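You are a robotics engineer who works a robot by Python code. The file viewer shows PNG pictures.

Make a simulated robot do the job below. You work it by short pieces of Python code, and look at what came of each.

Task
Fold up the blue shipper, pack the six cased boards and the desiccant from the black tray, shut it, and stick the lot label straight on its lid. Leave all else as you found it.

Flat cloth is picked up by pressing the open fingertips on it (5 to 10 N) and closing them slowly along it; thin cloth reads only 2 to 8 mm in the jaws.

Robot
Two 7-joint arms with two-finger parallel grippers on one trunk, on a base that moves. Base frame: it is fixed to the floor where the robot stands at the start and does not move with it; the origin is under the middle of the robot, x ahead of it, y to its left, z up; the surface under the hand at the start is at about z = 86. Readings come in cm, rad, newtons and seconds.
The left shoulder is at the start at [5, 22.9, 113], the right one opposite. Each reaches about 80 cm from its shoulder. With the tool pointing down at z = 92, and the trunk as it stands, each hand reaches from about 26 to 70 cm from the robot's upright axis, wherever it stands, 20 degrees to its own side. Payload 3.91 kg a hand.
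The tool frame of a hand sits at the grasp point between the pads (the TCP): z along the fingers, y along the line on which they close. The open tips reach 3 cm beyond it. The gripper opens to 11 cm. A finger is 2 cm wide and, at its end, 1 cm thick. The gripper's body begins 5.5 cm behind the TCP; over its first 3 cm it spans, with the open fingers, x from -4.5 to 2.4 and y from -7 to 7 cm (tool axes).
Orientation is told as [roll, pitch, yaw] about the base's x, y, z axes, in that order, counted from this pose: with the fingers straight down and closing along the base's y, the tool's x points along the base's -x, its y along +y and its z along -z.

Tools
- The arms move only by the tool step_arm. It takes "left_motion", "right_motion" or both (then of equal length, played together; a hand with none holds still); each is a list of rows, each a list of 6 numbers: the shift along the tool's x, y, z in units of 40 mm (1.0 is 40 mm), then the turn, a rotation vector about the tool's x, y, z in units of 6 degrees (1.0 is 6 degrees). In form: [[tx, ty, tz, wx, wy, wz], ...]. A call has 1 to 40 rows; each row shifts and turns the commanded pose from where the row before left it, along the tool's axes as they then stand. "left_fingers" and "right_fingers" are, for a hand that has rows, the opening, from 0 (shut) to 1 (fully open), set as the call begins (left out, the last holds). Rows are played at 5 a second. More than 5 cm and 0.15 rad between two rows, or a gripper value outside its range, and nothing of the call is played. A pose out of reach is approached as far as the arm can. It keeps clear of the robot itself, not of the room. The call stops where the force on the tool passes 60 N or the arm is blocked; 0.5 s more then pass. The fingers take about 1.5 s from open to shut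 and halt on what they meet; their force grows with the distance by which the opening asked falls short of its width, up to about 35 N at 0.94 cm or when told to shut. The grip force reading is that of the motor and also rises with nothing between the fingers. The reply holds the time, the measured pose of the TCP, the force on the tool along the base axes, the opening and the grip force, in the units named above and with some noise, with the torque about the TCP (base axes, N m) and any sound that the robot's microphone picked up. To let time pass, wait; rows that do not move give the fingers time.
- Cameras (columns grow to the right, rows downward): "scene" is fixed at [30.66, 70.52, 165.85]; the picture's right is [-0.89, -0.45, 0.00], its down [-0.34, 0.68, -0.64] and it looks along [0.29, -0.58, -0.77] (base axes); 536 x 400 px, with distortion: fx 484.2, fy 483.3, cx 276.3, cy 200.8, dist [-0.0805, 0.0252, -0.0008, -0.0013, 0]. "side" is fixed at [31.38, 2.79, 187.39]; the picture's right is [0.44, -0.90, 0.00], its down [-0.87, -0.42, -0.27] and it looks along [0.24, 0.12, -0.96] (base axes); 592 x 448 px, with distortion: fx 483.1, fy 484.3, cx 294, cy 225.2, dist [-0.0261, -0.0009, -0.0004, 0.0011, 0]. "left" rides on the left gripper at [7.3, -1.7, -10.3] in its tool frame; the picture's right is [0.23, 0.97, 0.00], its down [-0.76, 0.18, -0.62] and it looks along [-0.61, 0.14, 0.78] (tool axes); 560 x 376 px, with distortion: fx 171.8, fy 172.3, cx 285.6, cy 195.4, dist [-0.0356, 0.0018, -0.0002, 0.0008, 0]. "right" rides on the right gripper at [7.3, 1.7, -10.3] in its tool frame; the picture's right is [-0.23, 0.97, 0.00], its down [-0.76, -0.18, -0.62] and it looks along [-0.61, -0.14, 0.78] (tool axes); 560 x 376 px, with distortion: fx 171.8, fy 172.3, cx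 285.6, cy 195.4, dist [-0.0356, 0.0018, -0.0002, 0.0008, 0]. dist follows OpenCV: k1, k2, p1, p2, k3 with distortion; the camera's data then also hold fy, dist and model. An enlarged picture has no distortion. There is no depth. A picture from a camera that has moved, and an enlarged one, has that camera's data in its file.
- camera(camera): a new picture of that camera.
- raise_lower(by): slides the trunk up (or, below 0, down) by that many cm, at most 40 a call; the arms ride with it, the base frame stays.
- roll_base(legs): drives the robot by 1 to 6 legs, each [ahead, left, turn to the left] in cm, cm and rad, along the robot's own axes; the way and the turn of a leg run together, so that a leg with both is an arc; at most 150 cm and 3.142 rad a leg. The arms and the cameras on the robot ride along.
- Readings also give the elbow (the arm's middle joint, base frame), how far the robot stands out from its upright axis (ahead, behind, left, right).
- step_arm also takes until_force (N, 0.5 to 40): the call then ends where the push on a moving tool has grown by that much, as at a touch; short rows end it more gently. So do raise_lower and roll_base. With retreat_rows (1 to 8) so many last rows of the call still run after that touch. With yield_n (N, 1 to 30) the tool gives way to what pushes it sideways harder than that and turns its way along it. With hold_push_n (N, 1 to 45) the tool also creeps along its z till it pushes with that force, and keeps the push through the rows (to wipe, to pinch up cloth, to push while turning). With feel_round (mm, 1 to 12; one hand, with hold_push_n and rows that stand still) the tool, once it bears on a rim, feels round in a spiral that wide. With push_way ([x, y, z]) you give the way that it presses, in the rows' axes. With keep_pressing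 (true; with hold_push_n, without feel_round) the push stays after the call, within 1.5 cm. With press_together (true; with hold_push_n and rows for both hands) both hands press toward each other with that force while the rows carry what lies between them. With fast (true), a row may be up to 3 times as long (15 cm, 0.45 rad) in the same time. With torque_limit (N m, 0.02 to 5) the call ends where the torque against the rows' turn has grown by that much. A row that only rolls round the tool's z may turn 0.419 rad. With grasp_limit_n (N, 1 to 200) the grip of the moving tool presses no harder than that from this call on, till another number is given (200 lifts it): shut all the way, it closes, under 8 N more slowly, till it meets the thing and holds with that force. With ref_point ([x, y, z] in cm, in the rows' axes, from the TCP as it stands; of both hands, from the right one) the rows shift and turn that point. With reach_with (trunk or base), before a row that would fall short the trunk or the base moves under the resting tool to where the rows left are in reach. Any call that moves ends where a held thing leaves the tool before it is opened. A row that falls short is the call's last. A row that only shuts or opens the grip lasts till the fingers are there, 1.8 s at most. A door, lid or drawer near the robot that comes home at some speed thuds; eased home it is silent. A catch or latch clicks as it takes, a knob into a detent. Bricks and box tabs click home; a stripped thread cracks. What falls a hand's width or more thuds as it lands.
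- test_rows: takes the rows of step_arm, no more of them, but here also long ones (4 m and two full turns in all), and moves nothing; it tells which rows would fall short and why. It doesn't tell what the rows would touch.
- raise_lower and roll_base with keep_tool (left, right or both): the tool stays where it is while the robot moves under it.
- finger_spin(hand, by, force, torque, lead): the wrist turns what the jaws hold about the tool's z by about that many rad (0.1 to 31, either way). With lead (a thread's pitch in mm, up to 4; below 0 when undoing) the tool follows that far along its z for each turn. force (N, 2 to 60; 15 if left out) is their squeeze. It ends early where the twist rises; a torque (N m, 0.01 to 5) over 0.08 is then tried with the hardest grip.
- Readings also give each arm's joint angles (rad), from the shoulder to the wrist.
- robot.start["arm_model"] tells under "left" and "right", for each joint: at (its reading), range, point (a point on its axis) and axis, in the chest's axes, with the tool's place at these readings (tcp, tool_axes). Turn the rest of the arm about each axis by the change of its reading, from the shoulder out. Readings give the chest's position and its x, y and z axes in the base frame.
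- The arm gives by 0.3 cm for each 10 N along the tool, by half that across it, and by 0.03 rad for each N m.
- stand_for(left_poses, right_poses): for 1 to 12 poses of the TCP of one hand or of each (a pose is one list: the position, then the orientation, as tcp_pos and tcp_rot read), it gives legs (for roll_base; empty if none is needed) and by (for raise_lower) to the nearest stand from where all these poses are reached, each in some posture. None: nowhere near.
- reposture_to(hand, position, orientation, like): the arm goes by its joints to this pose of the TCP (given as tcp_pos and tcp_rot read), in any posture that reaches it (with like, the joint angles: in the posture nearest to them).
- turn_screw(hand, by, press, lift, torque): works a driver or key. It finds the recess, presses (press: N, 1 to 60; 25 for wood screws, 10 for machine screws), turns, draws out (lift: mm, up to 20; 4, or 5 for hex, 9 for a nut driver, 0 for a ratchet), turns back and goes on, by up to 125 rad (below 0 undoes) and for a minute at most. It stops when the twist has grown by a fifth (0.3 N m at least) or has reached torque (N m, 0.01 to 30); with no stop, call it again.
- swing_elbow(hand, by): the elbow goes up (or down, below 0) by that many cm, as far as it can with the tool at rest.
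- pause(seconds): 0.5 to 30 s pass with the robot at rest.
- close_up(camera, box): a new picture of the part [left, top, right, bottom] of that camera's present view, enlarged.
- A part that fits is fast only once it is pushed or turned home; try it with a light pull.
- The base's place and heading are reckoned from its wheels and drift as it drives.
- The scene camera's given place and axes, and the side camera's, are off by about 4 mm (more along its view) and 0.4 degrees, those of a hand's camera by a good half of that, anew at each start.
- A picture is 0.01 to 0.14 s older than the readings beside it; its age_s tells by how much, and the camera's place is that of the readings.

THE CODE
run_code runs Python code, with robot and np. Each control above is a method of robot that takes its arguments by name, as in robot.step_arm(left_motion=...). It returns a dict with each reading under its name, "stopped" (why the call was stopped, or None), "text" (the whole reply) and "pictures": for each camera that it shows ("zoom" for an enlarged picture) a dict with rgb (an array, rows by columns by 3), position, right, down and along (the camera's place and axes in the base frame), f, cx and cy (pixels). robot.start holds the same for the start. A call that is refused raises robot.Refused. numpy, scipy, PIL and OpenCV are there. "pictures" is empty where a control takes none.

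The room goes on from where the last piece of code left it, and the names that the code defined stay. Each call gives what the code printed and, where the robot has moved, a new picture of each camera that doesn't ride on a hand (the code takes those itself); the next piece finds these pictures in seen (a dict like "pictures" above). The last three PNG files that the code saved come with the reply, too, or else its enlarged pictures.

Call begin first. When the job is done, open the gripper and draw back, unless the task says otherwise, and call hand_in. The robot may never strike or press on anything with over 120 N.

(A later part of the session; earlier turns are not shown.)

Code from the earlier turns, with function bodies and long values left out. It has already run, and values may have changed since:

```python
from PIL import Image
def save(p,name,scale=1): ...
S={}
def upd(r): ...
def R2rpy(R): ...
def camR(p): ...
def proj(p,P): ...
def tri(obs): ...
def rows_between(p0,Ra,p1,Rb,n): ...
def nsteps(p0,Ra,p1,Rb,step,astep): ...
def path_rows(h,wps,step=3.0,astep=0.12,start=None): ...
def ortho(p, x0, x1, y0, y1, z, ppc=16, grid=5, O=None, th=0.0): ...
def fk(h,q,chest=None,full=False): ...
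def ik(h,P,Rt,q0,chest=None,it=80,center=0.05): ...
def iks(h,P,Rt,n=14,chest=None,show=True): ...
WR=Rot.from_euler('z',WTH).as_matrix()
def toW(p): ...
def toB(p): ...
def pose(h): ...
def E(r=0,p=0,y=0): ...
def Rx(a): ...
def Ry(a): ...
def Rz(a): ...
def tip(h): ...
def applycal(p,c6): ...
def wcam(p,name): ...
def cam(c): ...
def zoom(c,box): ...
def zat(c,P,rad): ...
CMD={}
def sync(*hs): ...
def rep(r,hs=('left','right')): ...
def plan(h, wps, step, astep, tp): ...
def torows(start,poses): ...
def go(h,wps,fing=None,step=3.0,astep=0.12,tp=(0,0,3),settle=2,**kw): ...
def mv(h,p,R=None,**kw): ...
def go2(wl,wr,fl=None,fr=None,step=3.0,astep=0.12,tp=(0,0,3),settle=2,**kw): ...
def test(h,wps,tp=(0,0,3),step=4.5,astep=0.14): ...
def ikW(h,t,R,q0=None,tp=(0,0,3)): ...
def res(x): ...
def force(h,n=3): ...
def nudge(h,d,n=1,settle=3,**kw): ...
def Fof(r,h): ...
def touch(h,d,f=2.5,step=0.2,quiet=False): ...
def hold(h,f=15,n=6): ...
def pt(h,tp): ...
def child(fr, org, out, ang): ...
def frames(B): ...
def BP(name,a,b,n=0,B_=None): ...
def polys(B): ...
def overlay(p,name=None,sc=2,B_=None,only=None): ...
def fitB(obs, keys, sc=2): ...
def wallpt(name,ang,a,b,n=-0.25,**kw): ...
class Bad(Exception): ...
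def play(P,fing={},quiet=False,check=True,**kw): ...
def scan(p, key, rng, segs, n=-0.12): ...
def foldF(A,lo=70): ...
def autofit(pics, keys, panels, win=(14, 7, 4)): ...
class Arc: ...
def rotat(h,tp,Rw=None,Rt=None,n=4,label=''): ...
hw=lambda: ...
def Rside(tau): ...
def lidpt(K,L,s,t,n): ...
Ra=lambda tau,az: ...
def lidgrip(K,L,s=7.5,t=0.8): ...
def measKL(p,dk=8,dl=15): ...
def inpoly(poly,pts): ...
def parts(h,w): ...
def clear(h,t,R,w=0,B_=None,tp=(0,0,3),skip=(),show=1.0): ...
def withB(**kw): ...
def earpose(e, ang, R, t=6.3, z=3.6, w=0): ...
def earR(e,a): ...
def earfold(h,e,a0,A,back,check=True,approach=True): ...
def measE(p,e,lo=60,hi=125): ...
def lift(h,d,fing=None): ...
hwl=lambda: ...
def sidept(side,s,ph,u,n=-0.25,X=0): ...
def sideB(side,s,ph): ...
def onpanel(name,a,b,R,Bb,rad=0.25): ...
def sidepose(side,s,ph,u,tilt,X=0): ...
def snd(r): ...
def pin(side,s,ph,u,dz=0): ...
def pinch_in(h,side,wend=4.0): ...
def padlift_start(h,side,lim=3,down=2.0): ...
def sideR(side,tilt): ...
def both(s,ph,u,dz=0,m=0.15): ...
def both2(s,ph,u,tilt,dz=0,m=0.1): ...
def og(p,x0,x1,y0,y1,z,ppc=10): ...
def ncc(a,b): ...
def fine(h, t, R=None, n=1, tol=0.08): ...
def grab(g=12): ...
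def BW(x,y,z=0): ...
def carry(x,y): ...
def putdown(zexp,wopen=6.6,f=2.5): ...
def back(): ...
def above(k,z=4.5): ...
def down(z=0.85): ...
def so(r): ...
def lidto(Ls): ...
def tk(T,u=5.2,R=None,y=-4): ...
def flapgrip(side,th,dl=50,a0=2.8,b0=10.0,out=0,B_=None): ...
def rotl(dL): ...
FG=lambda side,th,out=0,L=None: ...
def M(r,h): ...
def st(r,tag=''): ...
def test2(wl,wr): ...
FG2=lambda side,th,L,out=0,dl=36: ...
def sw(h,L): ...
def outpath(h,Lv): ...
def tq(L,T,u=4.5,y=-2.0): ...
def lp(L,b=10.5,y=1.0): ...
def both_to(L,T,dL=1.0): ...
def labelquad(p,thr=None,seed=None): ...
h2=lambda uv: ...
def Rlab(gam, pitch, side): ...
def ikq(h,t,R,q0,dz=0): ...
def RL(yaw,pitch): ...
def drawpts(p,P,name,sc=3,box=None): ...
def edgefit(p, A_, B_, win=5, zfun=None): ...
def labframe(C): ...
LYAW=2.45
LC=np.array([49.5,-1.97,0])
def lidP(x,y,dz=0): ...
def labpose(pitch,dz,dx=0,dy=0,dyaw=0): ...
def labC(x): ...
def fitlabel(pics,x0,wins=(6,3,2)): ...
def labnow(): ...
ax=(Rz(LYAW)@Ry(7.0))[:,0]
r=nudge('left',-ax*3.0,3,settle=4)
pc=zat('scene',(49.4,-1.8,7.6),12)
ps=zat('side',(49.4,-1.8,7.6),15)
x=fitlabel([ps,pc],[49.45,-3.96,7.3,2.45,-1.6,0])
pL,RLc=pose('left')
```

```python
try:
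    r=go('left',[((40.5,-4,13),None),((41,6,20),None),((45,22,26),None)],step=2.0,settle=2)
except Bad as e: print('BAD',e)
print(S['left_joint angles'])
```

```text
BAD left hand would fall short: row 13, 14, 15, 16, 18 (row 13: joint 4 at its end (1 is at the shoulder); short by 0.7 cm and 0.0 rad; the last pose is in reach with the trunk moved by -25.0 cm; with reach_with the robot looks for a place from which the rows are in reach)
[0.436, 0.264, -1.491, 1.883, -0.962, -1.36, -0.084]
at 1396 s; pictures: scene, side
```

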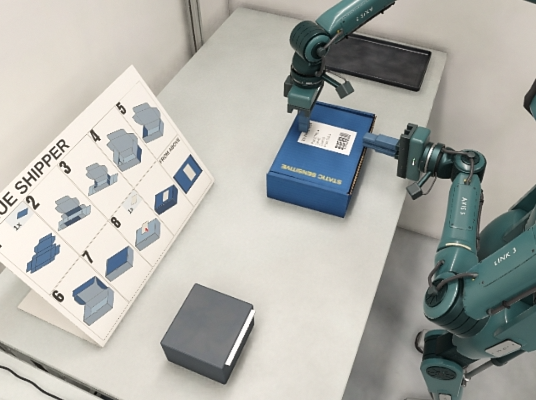

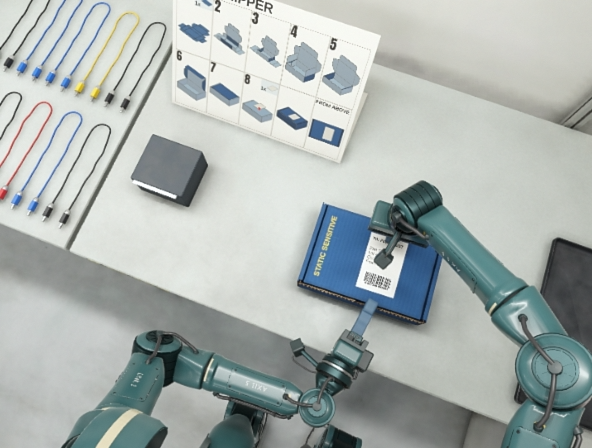

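```python
def dry(h,wps,step=2.0,astep=0.12):
    P=plan(h,wps,step,astep,(0,0,3)); t=robot.test_rows(**{h+'_motion':torows(CMD[h],P[::max(1,int(np.ceil(len(P)/40)))])}); return t['text'][:260]
R0=CMD['left'][1]
c1=[((41.5,-3,13),None),((45,6,16),None),((51,20,18),None)]
c2=[((41.5,-3,13),None),((45,6,16),None),((51,20,18),Rz(-20)@R0)]
c3=[((41.5,-3,13),None),((45,6,16),Rz(-10)@R0),((48,22,16),Rz(-35)@R0)]
for c in (c1,c2,c3): print(dry('left',c))
```

```text
every row is in reach
every row is in reach
every row is in reach
at 1396 s; pictures: scene, side
```

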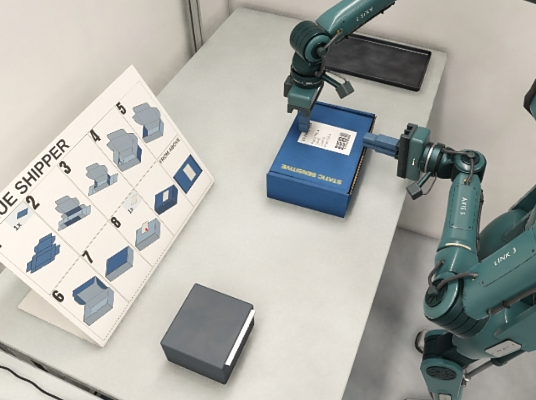

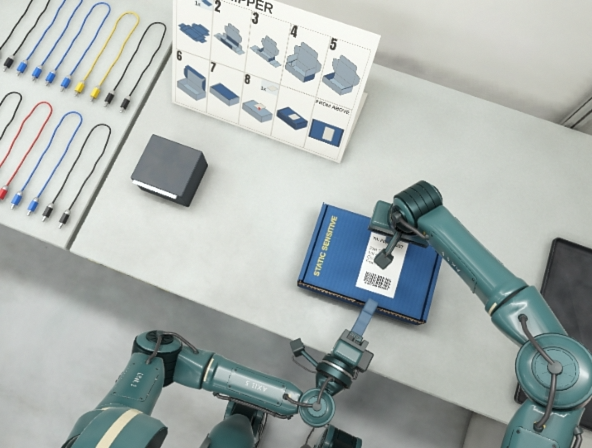

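```python
r=go('left',c2,step=2.0,settle=2)
r=go('right',[(lidP(5.5,-2,1.5),None),(lidP(-0.15,-2,1.5),None),(lidP(-0.15,-2,0.7),None)],step=1.0,settle=3)
print(fine('right',lidP(-0.15,-2,0.7)))
r=touch('right',[0,0,-1.2],f=3,step=0.1); st(r); print(tip('right').round(2)); print(r['text'][-400:])
```

```text
left tip [47.11 18.86 17.89] rpy [  82.5   -1.5 -119.7] F [-0.2  0.5  0.7] M [ 0.03 -0.    0.04] w 0.42 g 0.0 elb [12. 52. 29.]
right tip [52.38 -4.28 10.45] rpy [-0.1 -0.2  2.3] F [-0.  -0.4 -0.2] M [ 0.02 -0.04 -0.03] w 0.0 g 26.2 elb [ 35. -28.  43.]
[49.94255725 -3.90237205  9.90709466]
right tip [50.26 -3.81 10.06] rpy [ 0.6 -2.3  2.2] F [ 1.3 -0.6  4.7] M [-0.03 -0.02  0.01] w 0.0 g 26.5 elb [ 35. -28.  43.]
  !! stopped in row 3 (right hand): the force on the tool changed by as much as was asked; the commanded pose now lies on the row's line, as far along as the tool got
 L [-0.6  0.3 -0.3] [-0.02  0.   -0.02] 0.42 | R [ 1.3 -0.6  4.7] [-0.03 -0.02  0.01] 0.0 []
[50.26 -3.81 10.06]
wn, up): [-47.3, 3.0]
robot x, y, heading: [6.18, -5.19, 0.101]
stands out: [51.9, 29.5, 58.2, 35.1]
chest position: [5.74, -5.13, 125.23]
chest axes: [[0.9955, 0.0945, 0.0003], [-0.0945, 0.9955, 0.0], [-0.0003, 0.0, 1.0]]
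stops so far: 1
stopped in row 3 (right hand): the force on the tool changed by as much as was asked; the commanded pose now lies on the row's line, as far along as the tool got
at 1404 s; pictures: scene, side
```

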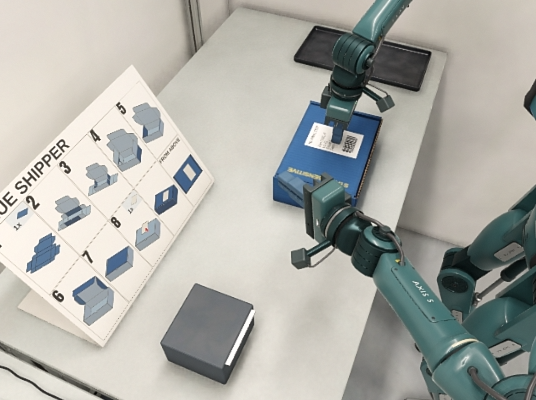

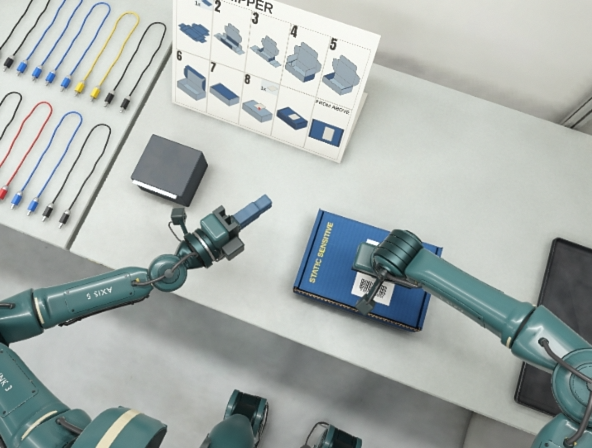

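```python
r=robot.pause(seconds=0.5); print(r['text'])
a=robot.close_up(camera='scene',box=[250,80,410,210]); b=robot.close_up(camera='side',box=[280,195,470,345])
```

```text
t: 1404.7
left_tcp_pos: [52.27, 20.52, 104.41]
left_tcp_rot: [1.44, -0.027, -2.002]
left_ft_force: [0.6, 1.0, -0.3]
left_mean force: [0.0, 0.17, 0.02]
left_moment: [0.02, -0.02, -0.01]
left_grip_width: 0.42
left_grip_force: 0.1
left_joint angles: [0.557, 1.218, -1.082, 2.096, -0.836, -0.347, 0.403]
left_elbow: [13.45, 47.03, 115.24]
right_tcp_pos: [53.42, -4.48, 96.43]
right_tcp_rot: [0.01, -0.041, 0.125]
right_ft_force: [1.8, 0.1, 3.0]
right_mean force: [1.26, 0.06, 3.56]
right_moment: [-0.03, -0.04, 0.05]
right_grip_width: 0.0
right_grip_force: 26.6
right_joint angles: [1.735, 0.229, -2.117, 1.529, -1.403, 1.054, -1.95]
right_elbow: [43.77, -30.07, 129.34]
trunk travel left (down, up): [-47.3, 3.0]
robot x, y, heading: [6.19, -5.19, 0.101]
stands out: [51.9, 29.5, 58.2, 35.1]
chest position: [5.77, -5.13, 125.28]
chest axes: [[0.9955, 0.0944, 0.0001], [-0.0944, 0.9955, 0.0], [-0.0001, 0.0, 1.0]]
stops so far: 1
at 1405 s; pictures: scene, side, 1828_zoom.png, 1829_zoom.png
```

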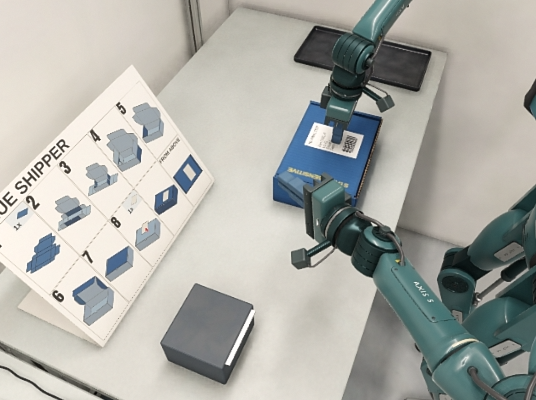

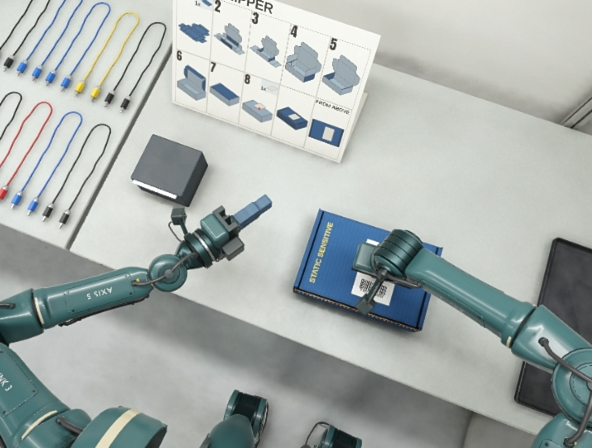

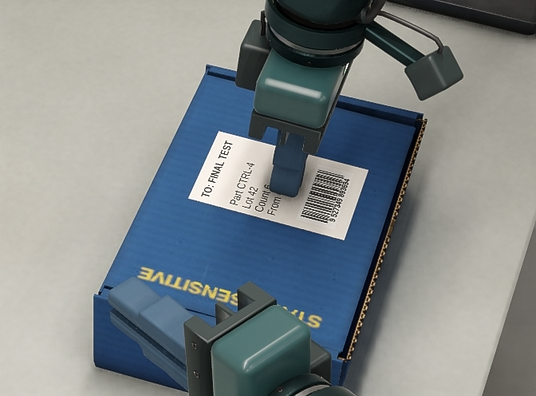

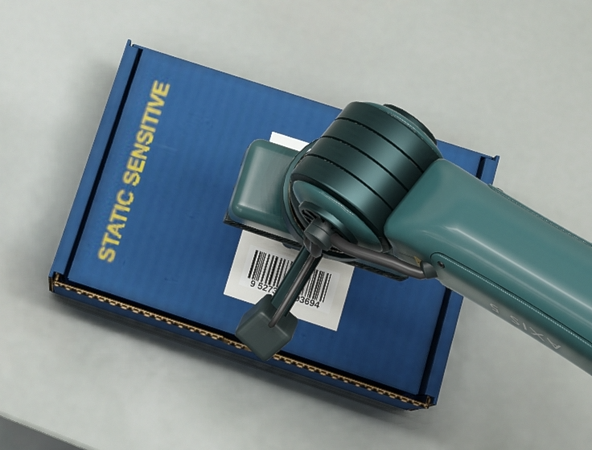

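```python
R0=np.diag([-1.,1,-1]); sync()
print(tip('left').round(2),tip('right').round(2)); print(pose('right')[1].round(3))
assert abs(pose('right')[1][2,2]+1)<0.01
r=go('right',[(tip('right')+[0,0,2.5],None,3),((45,-22,22),E(0,0,LYAW))],step=2.5,settle=2); st(r)
ps=zat('side',(47.4,-1.8,7.6),15); pc=zat('scene',(47.4,-1.8,5),15)
x=fitlabel([ps,pc],[47.3,-3.9,7.3,2.45,-1.6,0],wins=(12,6,3,2))
```

```text
[50.83 20.03 17.94] [47.42 -3.38  7.35]
[[-0.998 -0.038  0.041]
 [-0.038  0.999  0.012]
 [-0.041  0.01  -0.999]]
right tip [ 44.96 -22.1   21.91] rpy [0.1 0.3 2.4] F [ 0.3 -0.2  0.2] M [-0.   -0.01  0.02] w 0.0 g 26.1 elb [ 25. -44.  50.]
 L [-0.2 -0.2 -0.2] [-0.03 -0.01  0.01] 0.42 | R [ 0.3 -0.2  0.2] [-0.   -0.01  0.02] 0.0 []
label [47.75 -3.6   7.31  2.29 -1.74 -0.33] n 192 px 0.1
 centre on lid [-1.82 -1.56] skew -0.16 heights over lid [np.float64(0.13), np.float64(0.17), np.float64(0.15), np.float64(0.11)]
at 1408 s; pictures: scene, side, 1833_zoom.png, 1834_zoom.png
```

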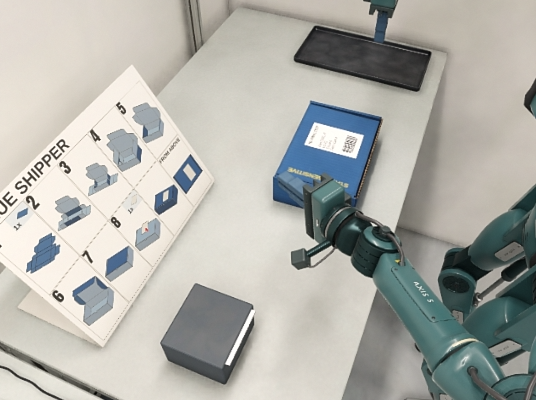

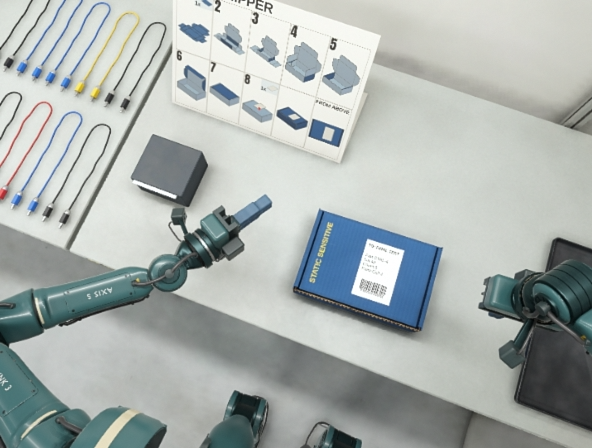

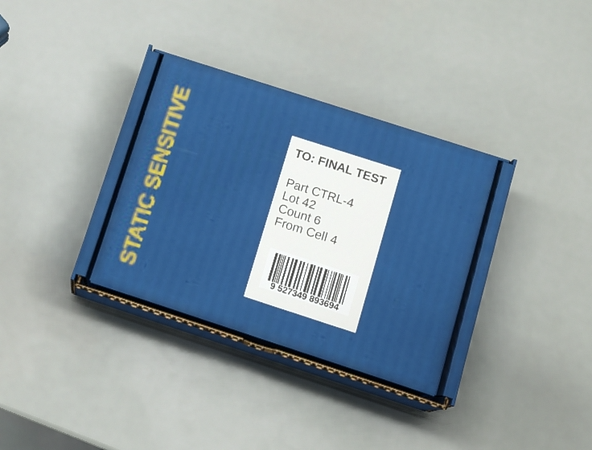

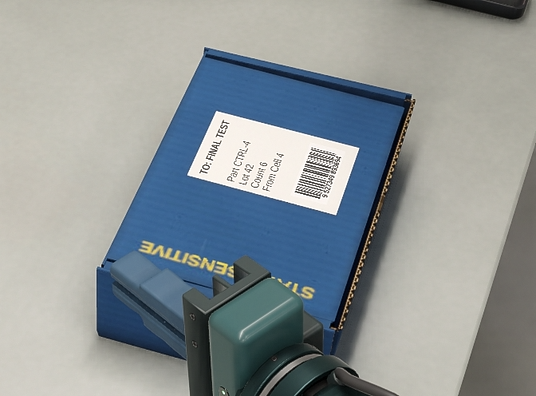

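```python
LC_old=LC.copy(); LYAW_old=LYAW
LYAW=LYAW_old-0.16; LC=np.array([47.75,-3.6,0])-Rz(LYAW)@np.array([-0.16,-1.98,0]); print(LC_old,LC)
for nm,a_,b_ in (('left',(-7.5,11.8),(7.5,11.8)),('right',(-7.5,-11.8),(7.5,-11.8)),('back',(8.2,-11),(8.2,11)),('front',(-8.2,-11),(-8.2,11))):
    c_,an_,sd_=edgefit(ps,lidP(*a_),lidP(*b_),win=4); print(nm,(Rz(-LYAW)@(c_-LC))[:2].round(2),round(an_,2),round(sd_,3))
o_=ortho(ps,-11,11,-16,16,7.25,ppc=26,grid=0,O=LC,th=np.radians(LYAW)); save(o_,'o.png')
a=robot.close_up(camera='scene',box=[330,105,400,215])
save(a['pictures']['zoom'],'f.png')
```

```text
[49.5  -1.97  0.  ] [47.83075657 -1.61518808  0.        ]
left [-0.   11.77] 2.18 0.006
right [  0.  -11.8] 2.18 0.005
back [ 8.46 -0.  ] 92.26 0.002
front [-8.44  0.01] 92.3 0.0
at 1408 s; pictures: o.png, f.png
```

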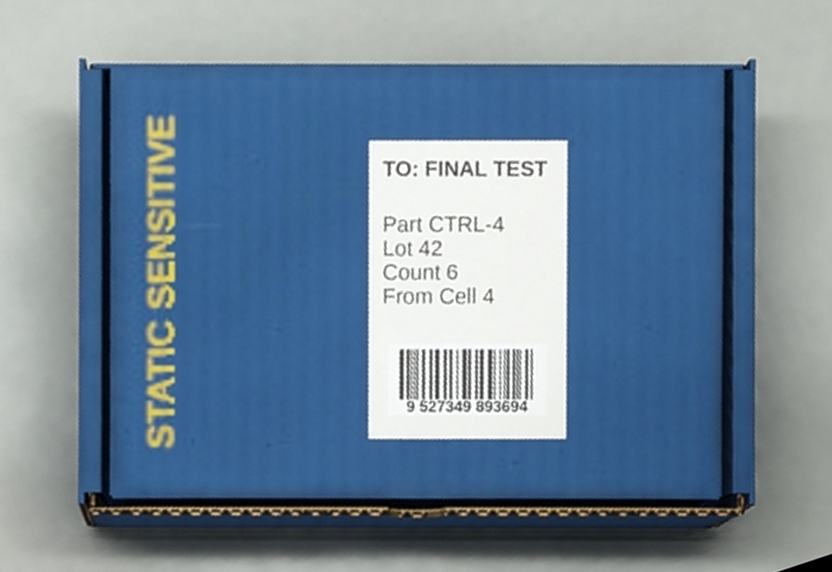

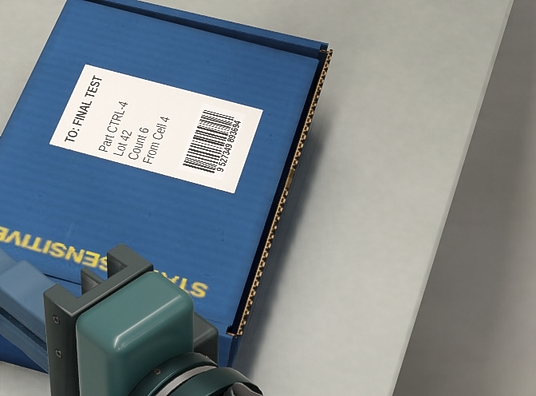

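```python
ps_o=dict(zat('side',(49.4,-1.8,7.6),15)); ps_o['rgb']=np.array(Image.open('s.png'))
pc_o=dict(zat('scene',(49.4,-1.8,7.6),12)); pc_o['rgb']=np.array(Image.open('c.png'))
pc_n=zat('scene',(47.7,-1.5,7.6),12)
ims=[]
for p_,O_,th_ in ((ps_o,LC_old,LYAW_old),(ps,LC,LYAW),(pc_o,LC_old,LYAW_old),(pc_n,LC,LYAW)):
    ims.append(ortho(p_,-11,-5,-14,14,7.25,ppc=36,grid=0,O=O_,th=np.radians(th_)))
save(np.vstack(ims),'cmp.png')
```

```text
at 1408 s; pictures: cmp.png
```

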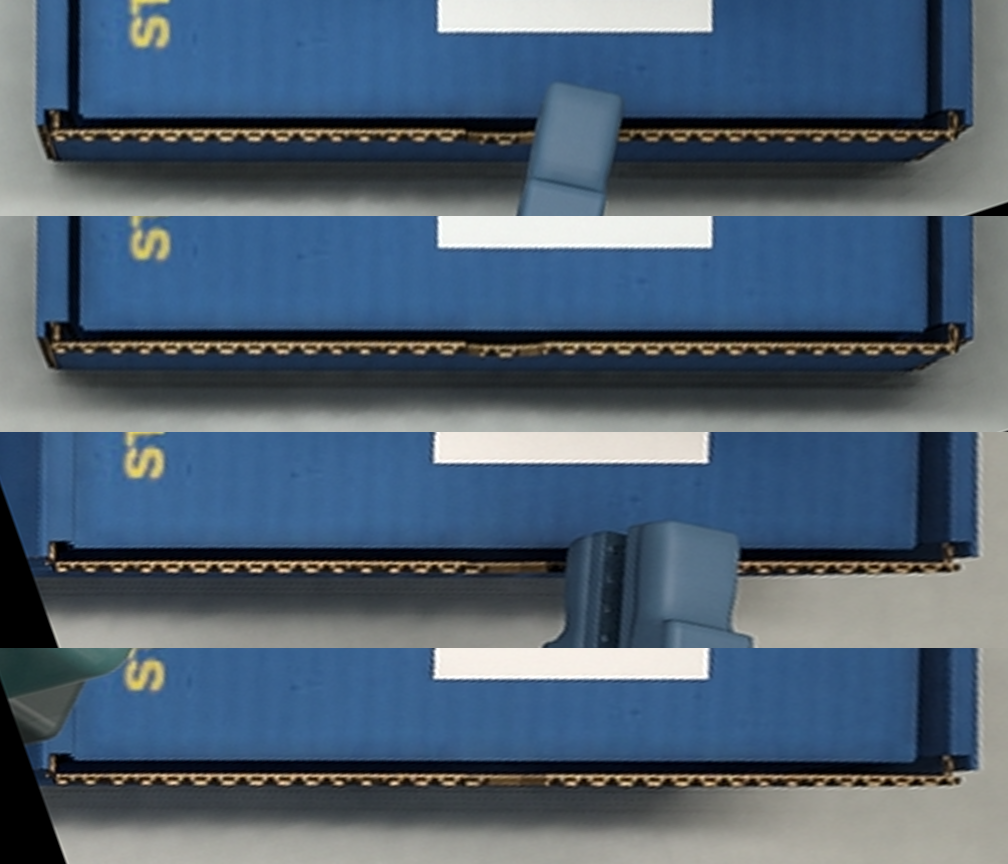

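```python
Rv=E(0,0,LYAW)
def dab(xl,yl,f=6):
    go('right',[(lidP(xl,yl,1.0),Rv)],step=1.5,settle=2,quiet=True)
    p_,R_=CMD['right']
    ps_=plan('right',[(lidP(xl,yl,-0.8),Rv)],0.15,0.1,(0,0,3))
    r=play({'right':ps_},{},quiet=True,until_force=f)
    s_=snd(r); r=upd(robot.pause(seconds=0.8))
    print((xl,yl),'tip',tip('right').round(2),'dz',round(tip('right')[2]-lidP(xl,yl)[2],2),'F',Fof(r,'right').round(1),s_,snd(r))
    sync('right'); go('right',[(tip('right')+[0,0,1.0],Rv,2)],settle=0,quiet=True)
go('right',[(lidP(0,-2,6),Rv)],step=2.5,settle=1,quiet=True)
dab(4.2,-2); dab(4.2,0.5); dab(4.2,-4.5)
```

```text
right tip [52.11 -3.38  7.48] rpy [0.1 0.3 2.4] F [-0.2  0.6  0.3] M [ 0.03  0.01 -0.03] w 0.0 g 26.0 elb [ 36. -26.  41.]
  !! stopped in row 8 (right hand): the force on the tool changed by as much as was asked; the commanded pose now lies on the row's line, as far along as the tool got
(4.2, -2) tip [52.12 -3.37  7.48] dz 0.14 F [-0.1 -0.2  1.1] [] []
right tip [51.87 -1.09  7.43] rpy [-0.1  0.1  2. ] F [0.2 0.1 0.6] M [-0.01  0.   -0.01] w 0.0 g 26.4 elb [ 36. -24.  41.]
  !! stopped in row 9 (right hand): the force on the tool changed by as much as was asked; the commanded pose now lies on the row's line, as far along as the tool got
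(4.2, 0.5) tip [51.87 -1.09  7.43] dz 0.09 F [ 0.2 -0.2  1. ] [] []
right tip [52.33 -5.88  7.46] rpy [-0.1  0.1  2.6] F [0.5 0.1 0. ] M [ 0.02 -0.01 -0.01] w 0.0 g 26.4 elb [ 35. -28.  41.]
  !! stopped in row 10 (right hand): the force on the tool changed by as much as was asked; the commanded pose now lies on the row's line, as far along as the tool got
(4.2, -4.5) tip [52.33 -5.89  7.46] dz 0.12 F [-0.  -0.1  1. ] [] []
at 1425 s; pictures: scene, side
```

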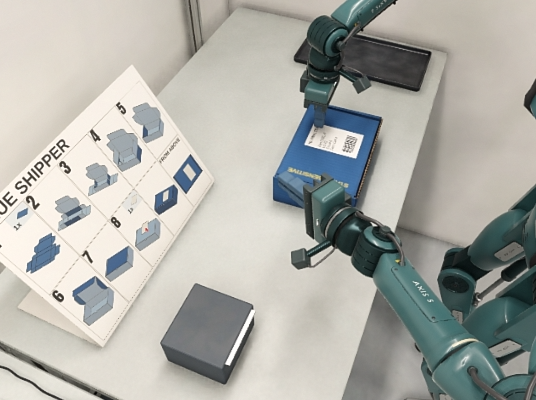

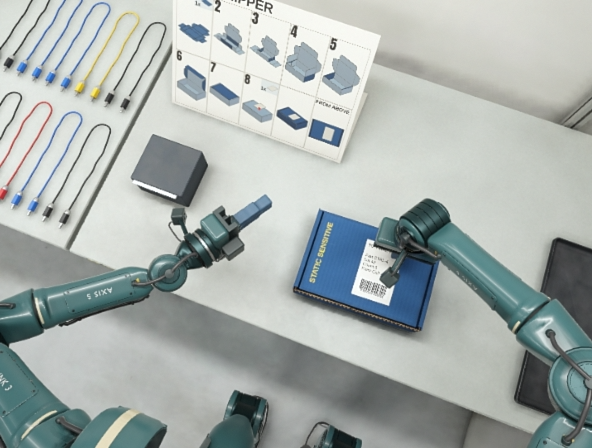

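```python
def dab(xl,yl,f=8):
    go('right',[(lidP(xl,yl,1.0),Rv),(lidP(xl,yl,0.35),Rv,2)],step=1.5,settle=2,quiet=True)
    r=upd(robot.step_arm(right_motion=[[0]*6]*10,hold_push_n=f)); 
    print((xl,yl),'tip',tip('right').round(2),'dz',round(tip('right')[2]-lidP(xl,yl)[2],2),'F',Fof(r,'right').round(1),(WR.T@np.array(r['right_ft_force'])).round(1),snd(r),r['stopped'])
    sync('right'); go('right',[(tip('right')+[0,0,1.0],Rv,2)],settle=0,quiet=True)
for q_ in ((4.2,-4.5),(4.2,-2),(4.2,0.5)): dab(*q_)
```

```text
(4.2, -4.5) tip [52.05 -5.94  7.39] dz 0.05 F [-1.7 -1.   7.1] [-1.6 -0.6  7.5] [] None
(4.2, -2) tip [52.16 -3.44  7.48] dz 0.14 F [-1.8 -1.3  7.2] [-1.8 -1.5  7.8] [] None
(4.2, 0.5) tip [52.   -0.84  7.46] dz 0.12 F [-1.5 -0.4  7.5] [-1.6 -0.2  7.7] [] None
at 1438 s; pictures: scene, side
```

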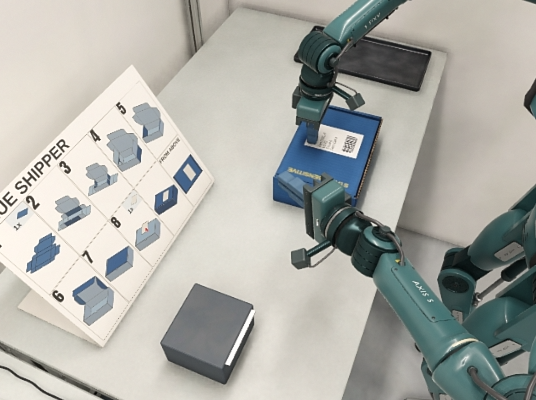

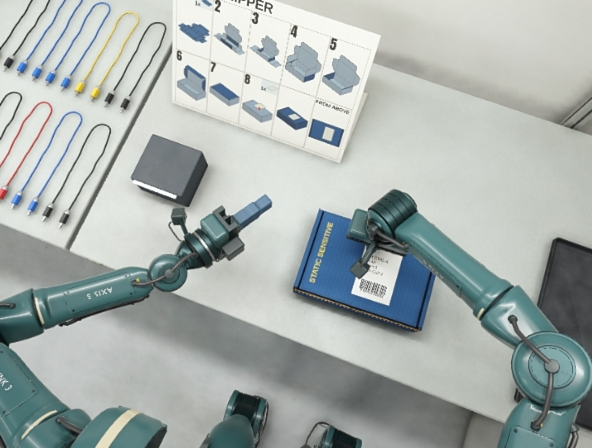

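```python
for q_ in ((0,0.5),(-0.15,-2),(0,-4.5),(-4.5,-4.5),(-4.5,-2),(-4.5,0.5)): dab(*q_)
r=go('right',[(tip('right')+[0,0,3],None),((45,-22,22),Rv)],step=2.5,settle=2)
ps=zat('side',(47.4,-1.8,7.6),15); pc=zat('scene',(47.4,-1.8,5),15)
x=fitlabel([ps,pc],x)
def lidfit(ps):
    o=[]
    for nm,a_,b_ in (('left',(-7.5,11.8),(7.5,11.8)),('right',(-7.5,-11.8),(7.5,-11.8)),('back',(8.45,-11),(8.45,11)),('front',(-8.2,-11),(-8.2,11))):
        c_,an_,sd_=edgefit(ps,lidP(*a_),lidP(*b_),win=4); print(' ',nm,(Rz(-LYAW)@(c_-LC))[:2].round(2),round(an_,2),round(sd_,3))
lidfit(ps)
```

```text
(0, 0.5) tip [47.96 -1.09  7.36] dz 0.14 F [-1.2 -1.1  7.6] [-2.1 -1.7 10.1] [] None
(-0.15, -2) tip [47.67 -3.59  7.39] dz 0.17 F [ 0.1 -0.7  7.7] [-0.  -0.1  8. ] [] None
(0, -4.5) tip [48.05 -6.28  7.32] dz 0.1 F [-0.4 -2.8  7.9] [-0.1 -3.3  9. ] [] None
(-4.5, -4.5) tip [43.38 -6.18  7.19] dz 0.1 F [-1.3 -0.3  7.6] [ 0.  -0.8  6.2] [] None
(-4.5, -2) tip [43.4  -3.8   7.26] dz 0.17 F [-1.3 -1.9  7.5] [-1.1 -1.2  7.5] [] None
(-4.5, 0.5) tip [43.47 -1.3   7.22] dz 0.13 F [-1.8 -0.9  7.5] [-1.5 -0.8  8.5] [] None
right tip [ 45.06 -22.15  21.42] rpy [0.3 0.1 2.2] F [ 0.1 -0.6  0.5] M [-0.03  0.01  0.01] w 0.0 g 26.4 elb [ 25. -44.  48.]
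label [47.76 -3.6   7.31  2.28 -1.74 -0.34] n 192 px 0.1
 centre on lid [-0.15 -1.98] skew -0.01 heights over lid [np.float64(0.08), np.float64(0.12), np.float64(0.11), np.float64(0.06)]
  left [-0.   11.77] 2.21 0.006
  right [ -0.  -11.8] 2.18 0.005
  back [ 8.47 -0.  ] 92.23 0.005
  front [-8.44  0.01] 92.3 0.0
at 1467 s; pictures: scene, side, 1912_zoom.png, 1913_zoom.png
```

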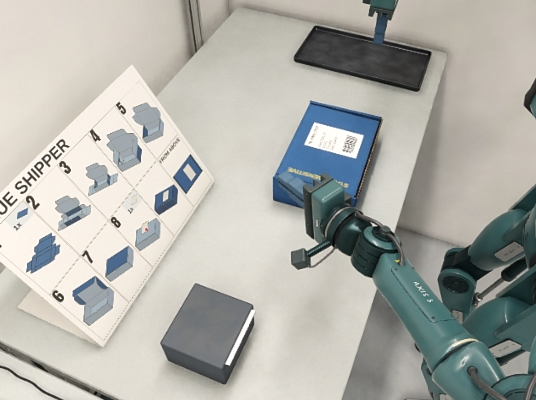

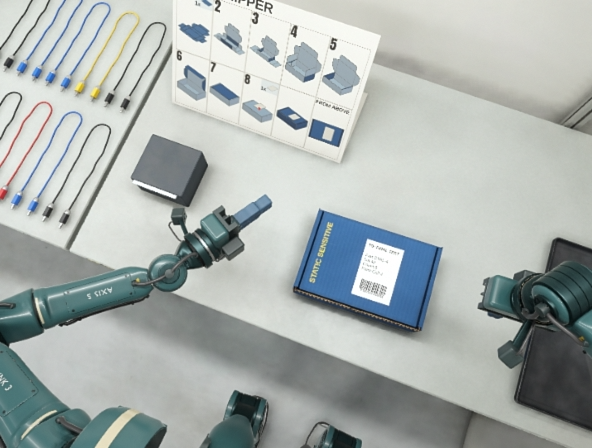

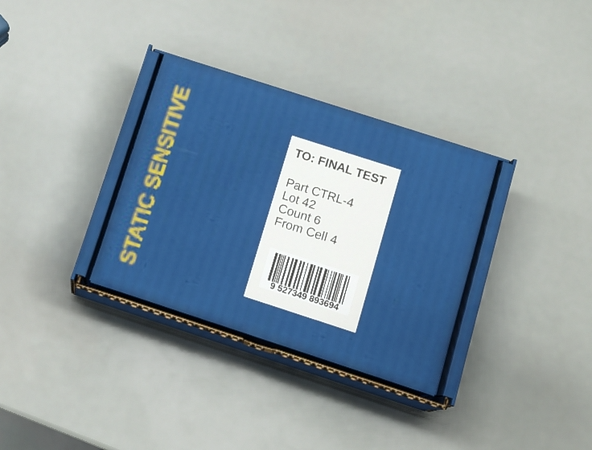

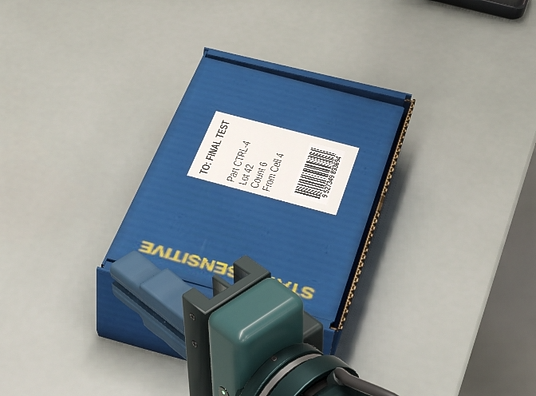

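```python
go('right',[(lidP(-0.5,-2,5),Rv),(lidP(-0.5,-2,1.0),Rv),(lidP(-0.5,-2,0.35),Rv,2)],step=2.5,settle=2,quiet=True)
r=upd(robot.step_arm(right_motion=[[0]*6]*10,hold_push_n=2)); st(r); print(tip('right').round(2))
r=upd(robot.step_arm(right_motion=[[-0.1/4,0,0,0,0,0]]*6+[[0]*6]*3,hold_push_n=2)); st(r); print(tip('right').round(2))
sync('right')
r=go('right',[(tip('right')+[0,0,3],Rv,3),((45,-22,22),Rv)],step=2.5,settle=2)
ps=zat('side',(47.4,-1.8,7.6),15); pc=zat('scene',(47.4,-1.8,5),15)
x=fitlabel([ps,pc],x); lidfit(ps)
```

```text
L [ 0.  -0.  -0.1] [-0.01  0.    0.  ] 0.42 | R [0.3 0.2 2.2] [-0.02  0.   -0.01] 0.0 []
[47.5  -3.59  7.4 ]
 L [-0.1 -0.3 -0.1] [0.01 0.02 0.02] 0.42 | R [-1.1  0.3  2. ] [-0.03 -0.01 -0.03] 0.0 []
[48.03 -3.51  7.39]
right tip [ 44.86 -22.1   21.86] rpy [ 0.  -0.2  2.4] F [-0.1 -0.2  0.2] M [-0.02  0.01  0.02] w 0.0 g 26.7 elb [ 25. -45.  48.]
label [47.77 -3.59  7.31  2.32 -1.72 -0.32] n 192 px 0.1
 centre on lid [-0.14 -1.98] skew 0.03 heights over lid [np.float64(0.08), np.float64(0.12), np.float64(0.11), np.float64(0.06)]
  left [-0.   11.77] 2.23 0.005
  right [ -0.   -11.79] 2.22 0.006
  back [ 8.49 -0.  ] 92.25 0.004
  front [-8.44  0.01] 92.29 0.003
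at 1477 s; pictures: scene, side, 1921_zoom.png, 1922_zoom.png
```

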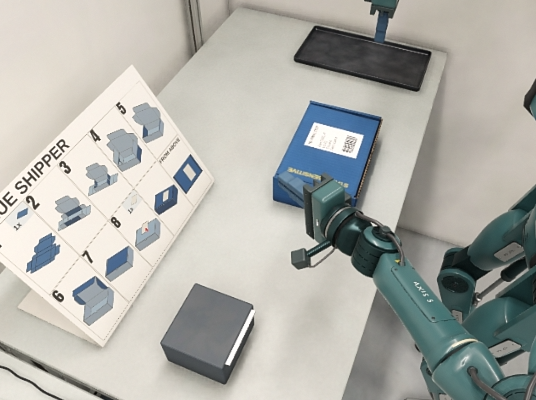

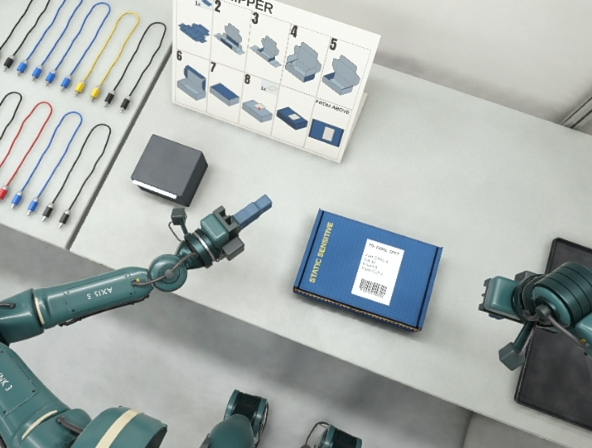

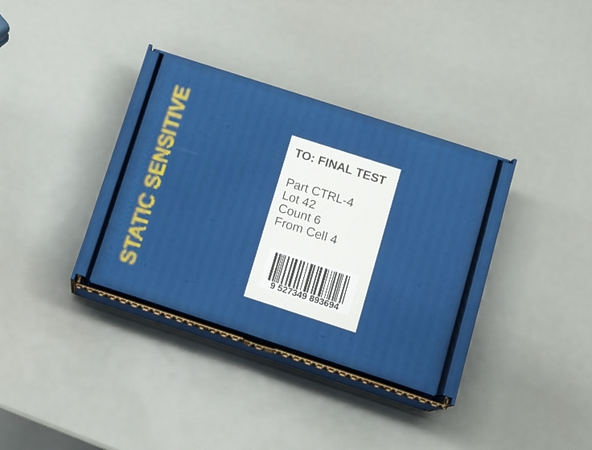

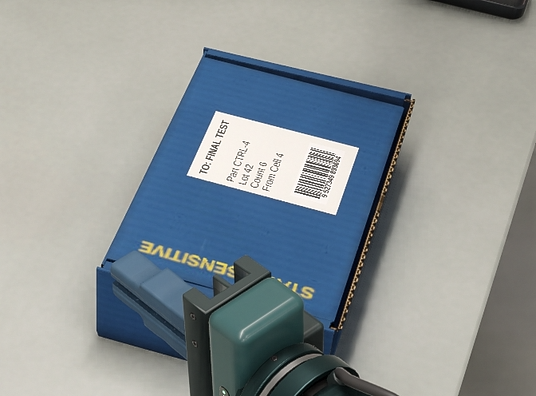

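```python
sync()
RLk=CMD['left'][1]
for cand in ([((52,27,28),Rz(-8)@RLk)],[((53,26,26),None)],[((52,25,22),None)]):
    t_=dry('left',cand); print(t_)
    if 'every row' in t_: break
r=go2(cand,[((40,-28,32),E(0,0,-10))],fl=1.0,fr=1.0,step=1.5,settle=6,grasp_limit_n=200)
r=upd(robot.pause(seconds=15)); st(r)
ps=zat('side',(47.4,-1.8,7.6),15); pc=zat('scene',(47.4,-1.8,5),15)
x=fitlabel([ps,pc],x); lidfit(ps)
n1=robot.camera(camera='side')['pictures']['side']['rgb']; n2=robot.camera(camera='scene')['pictures']['scene']['rgb']
s1=robot.start['pictures']['side']['rgb']; s2=robot.start['pictures']['scene']['rgb']
save(np.hstack([s1,n1]),'cmp_side.png'); save(np.hstack([s2,n2]),'cmp_scene.png'); save(pc,'c.png',2)
```

```text
every row is in reach
left tip [51.81 26.94 28.13] rpy [  82.4   -1.7 -127.5] F [-0.2  0.2 -0. ] M [-0.01  0.05  0.01] w 10.96 g 0.1 elb [ 7. 53. 31.]
right tip [ 40.21 -27.95  32.05] rpy [ 0.2  0.1 -9.9] F [ 0.  -0.   0.2] M [ 0.01 -0.01  0.01] w 10.99 g 0.0 elb [ 19. -48.  49.]
 L [-0. -0.  0.] [0.   0.01 0.03] 10.96 | R [-0.  0. -0.] [ 0.01 -0.    0.01] 10.99 []
label [47.77 -3.59  7.31  2.33 -1.71 -0.33] n 192 px 0.1
 centre on lid [-0.14 -1.97] skew 0.04 heights over lid [np.float64(0.07), np.float64(0.12), np.float64(0.11), np.float64(0.07)]
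  left [-0.   11.77] 2.22 0.006
  right [ -0.  -11.8] 2.22 0.006
  back [ 8.49 -0.  ] 92.25 0.004
  front [-8.44  0.01] 92.29 0.003
at 1495 s; pictures: scene, side, cmp_side.png, cmp_scene.png, c.png
```

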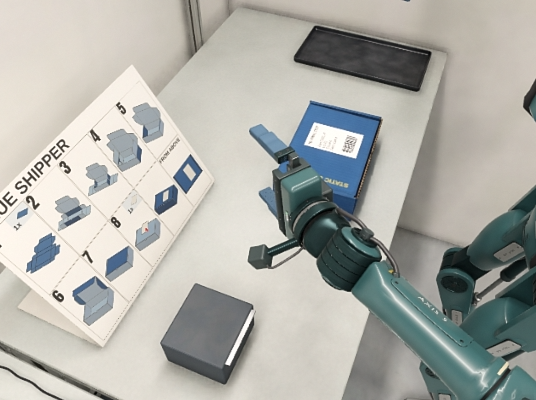

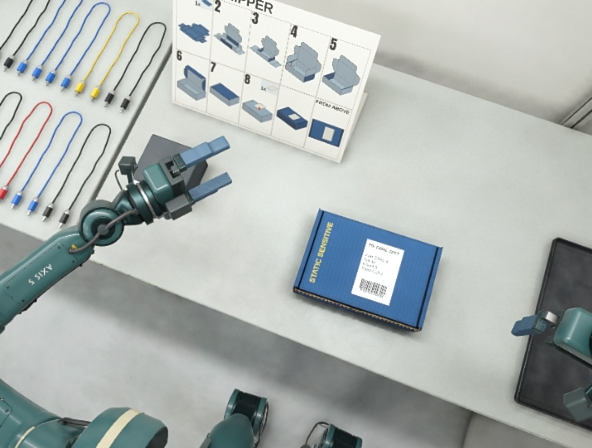

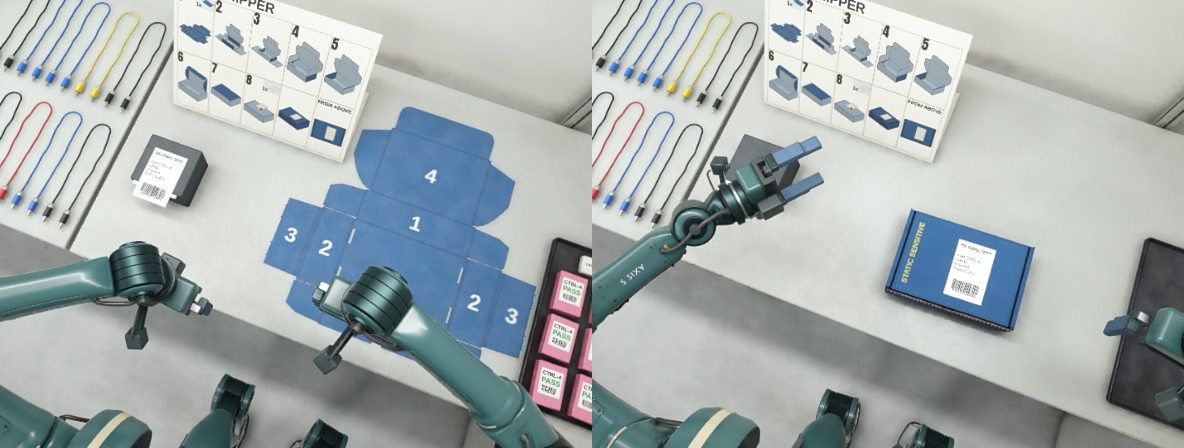

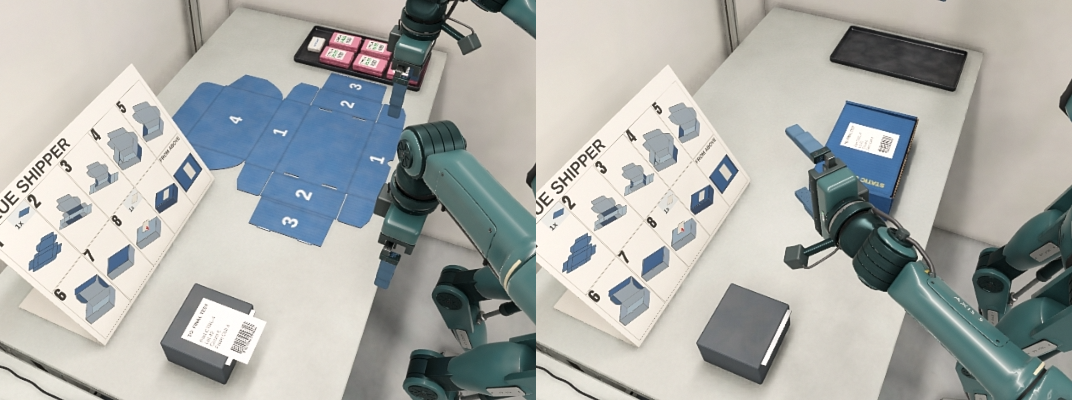

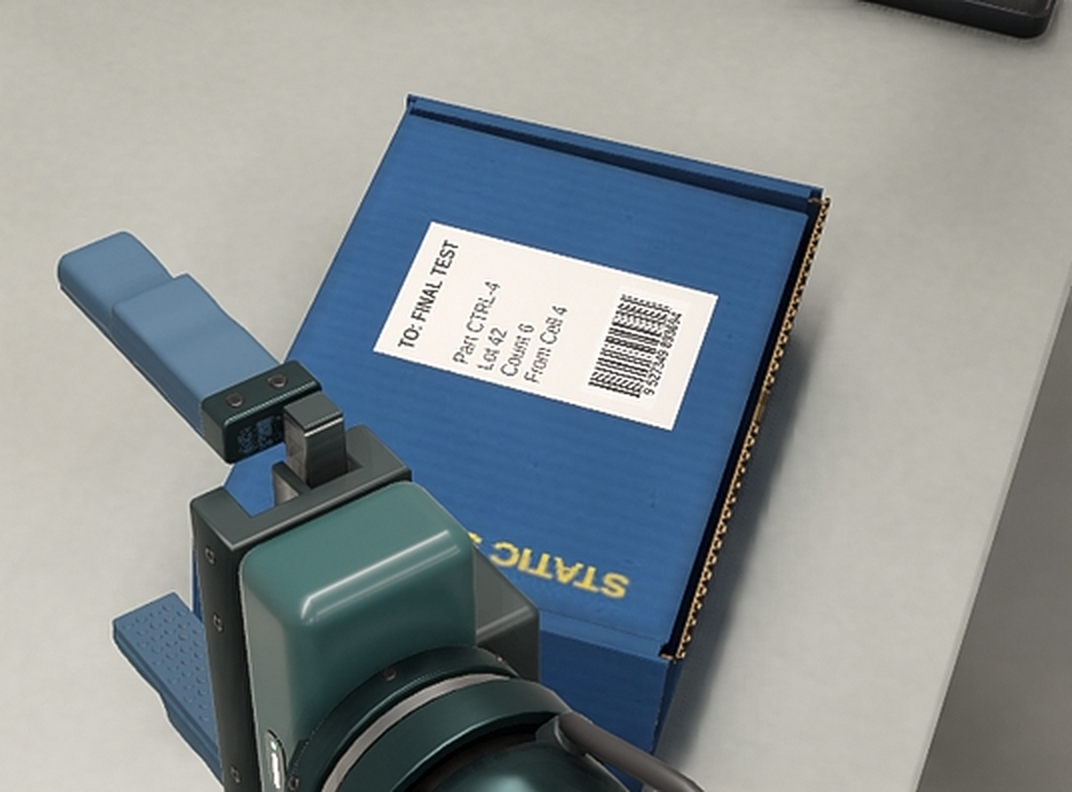

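Request:
hand_in()

```text
Handed in.
```

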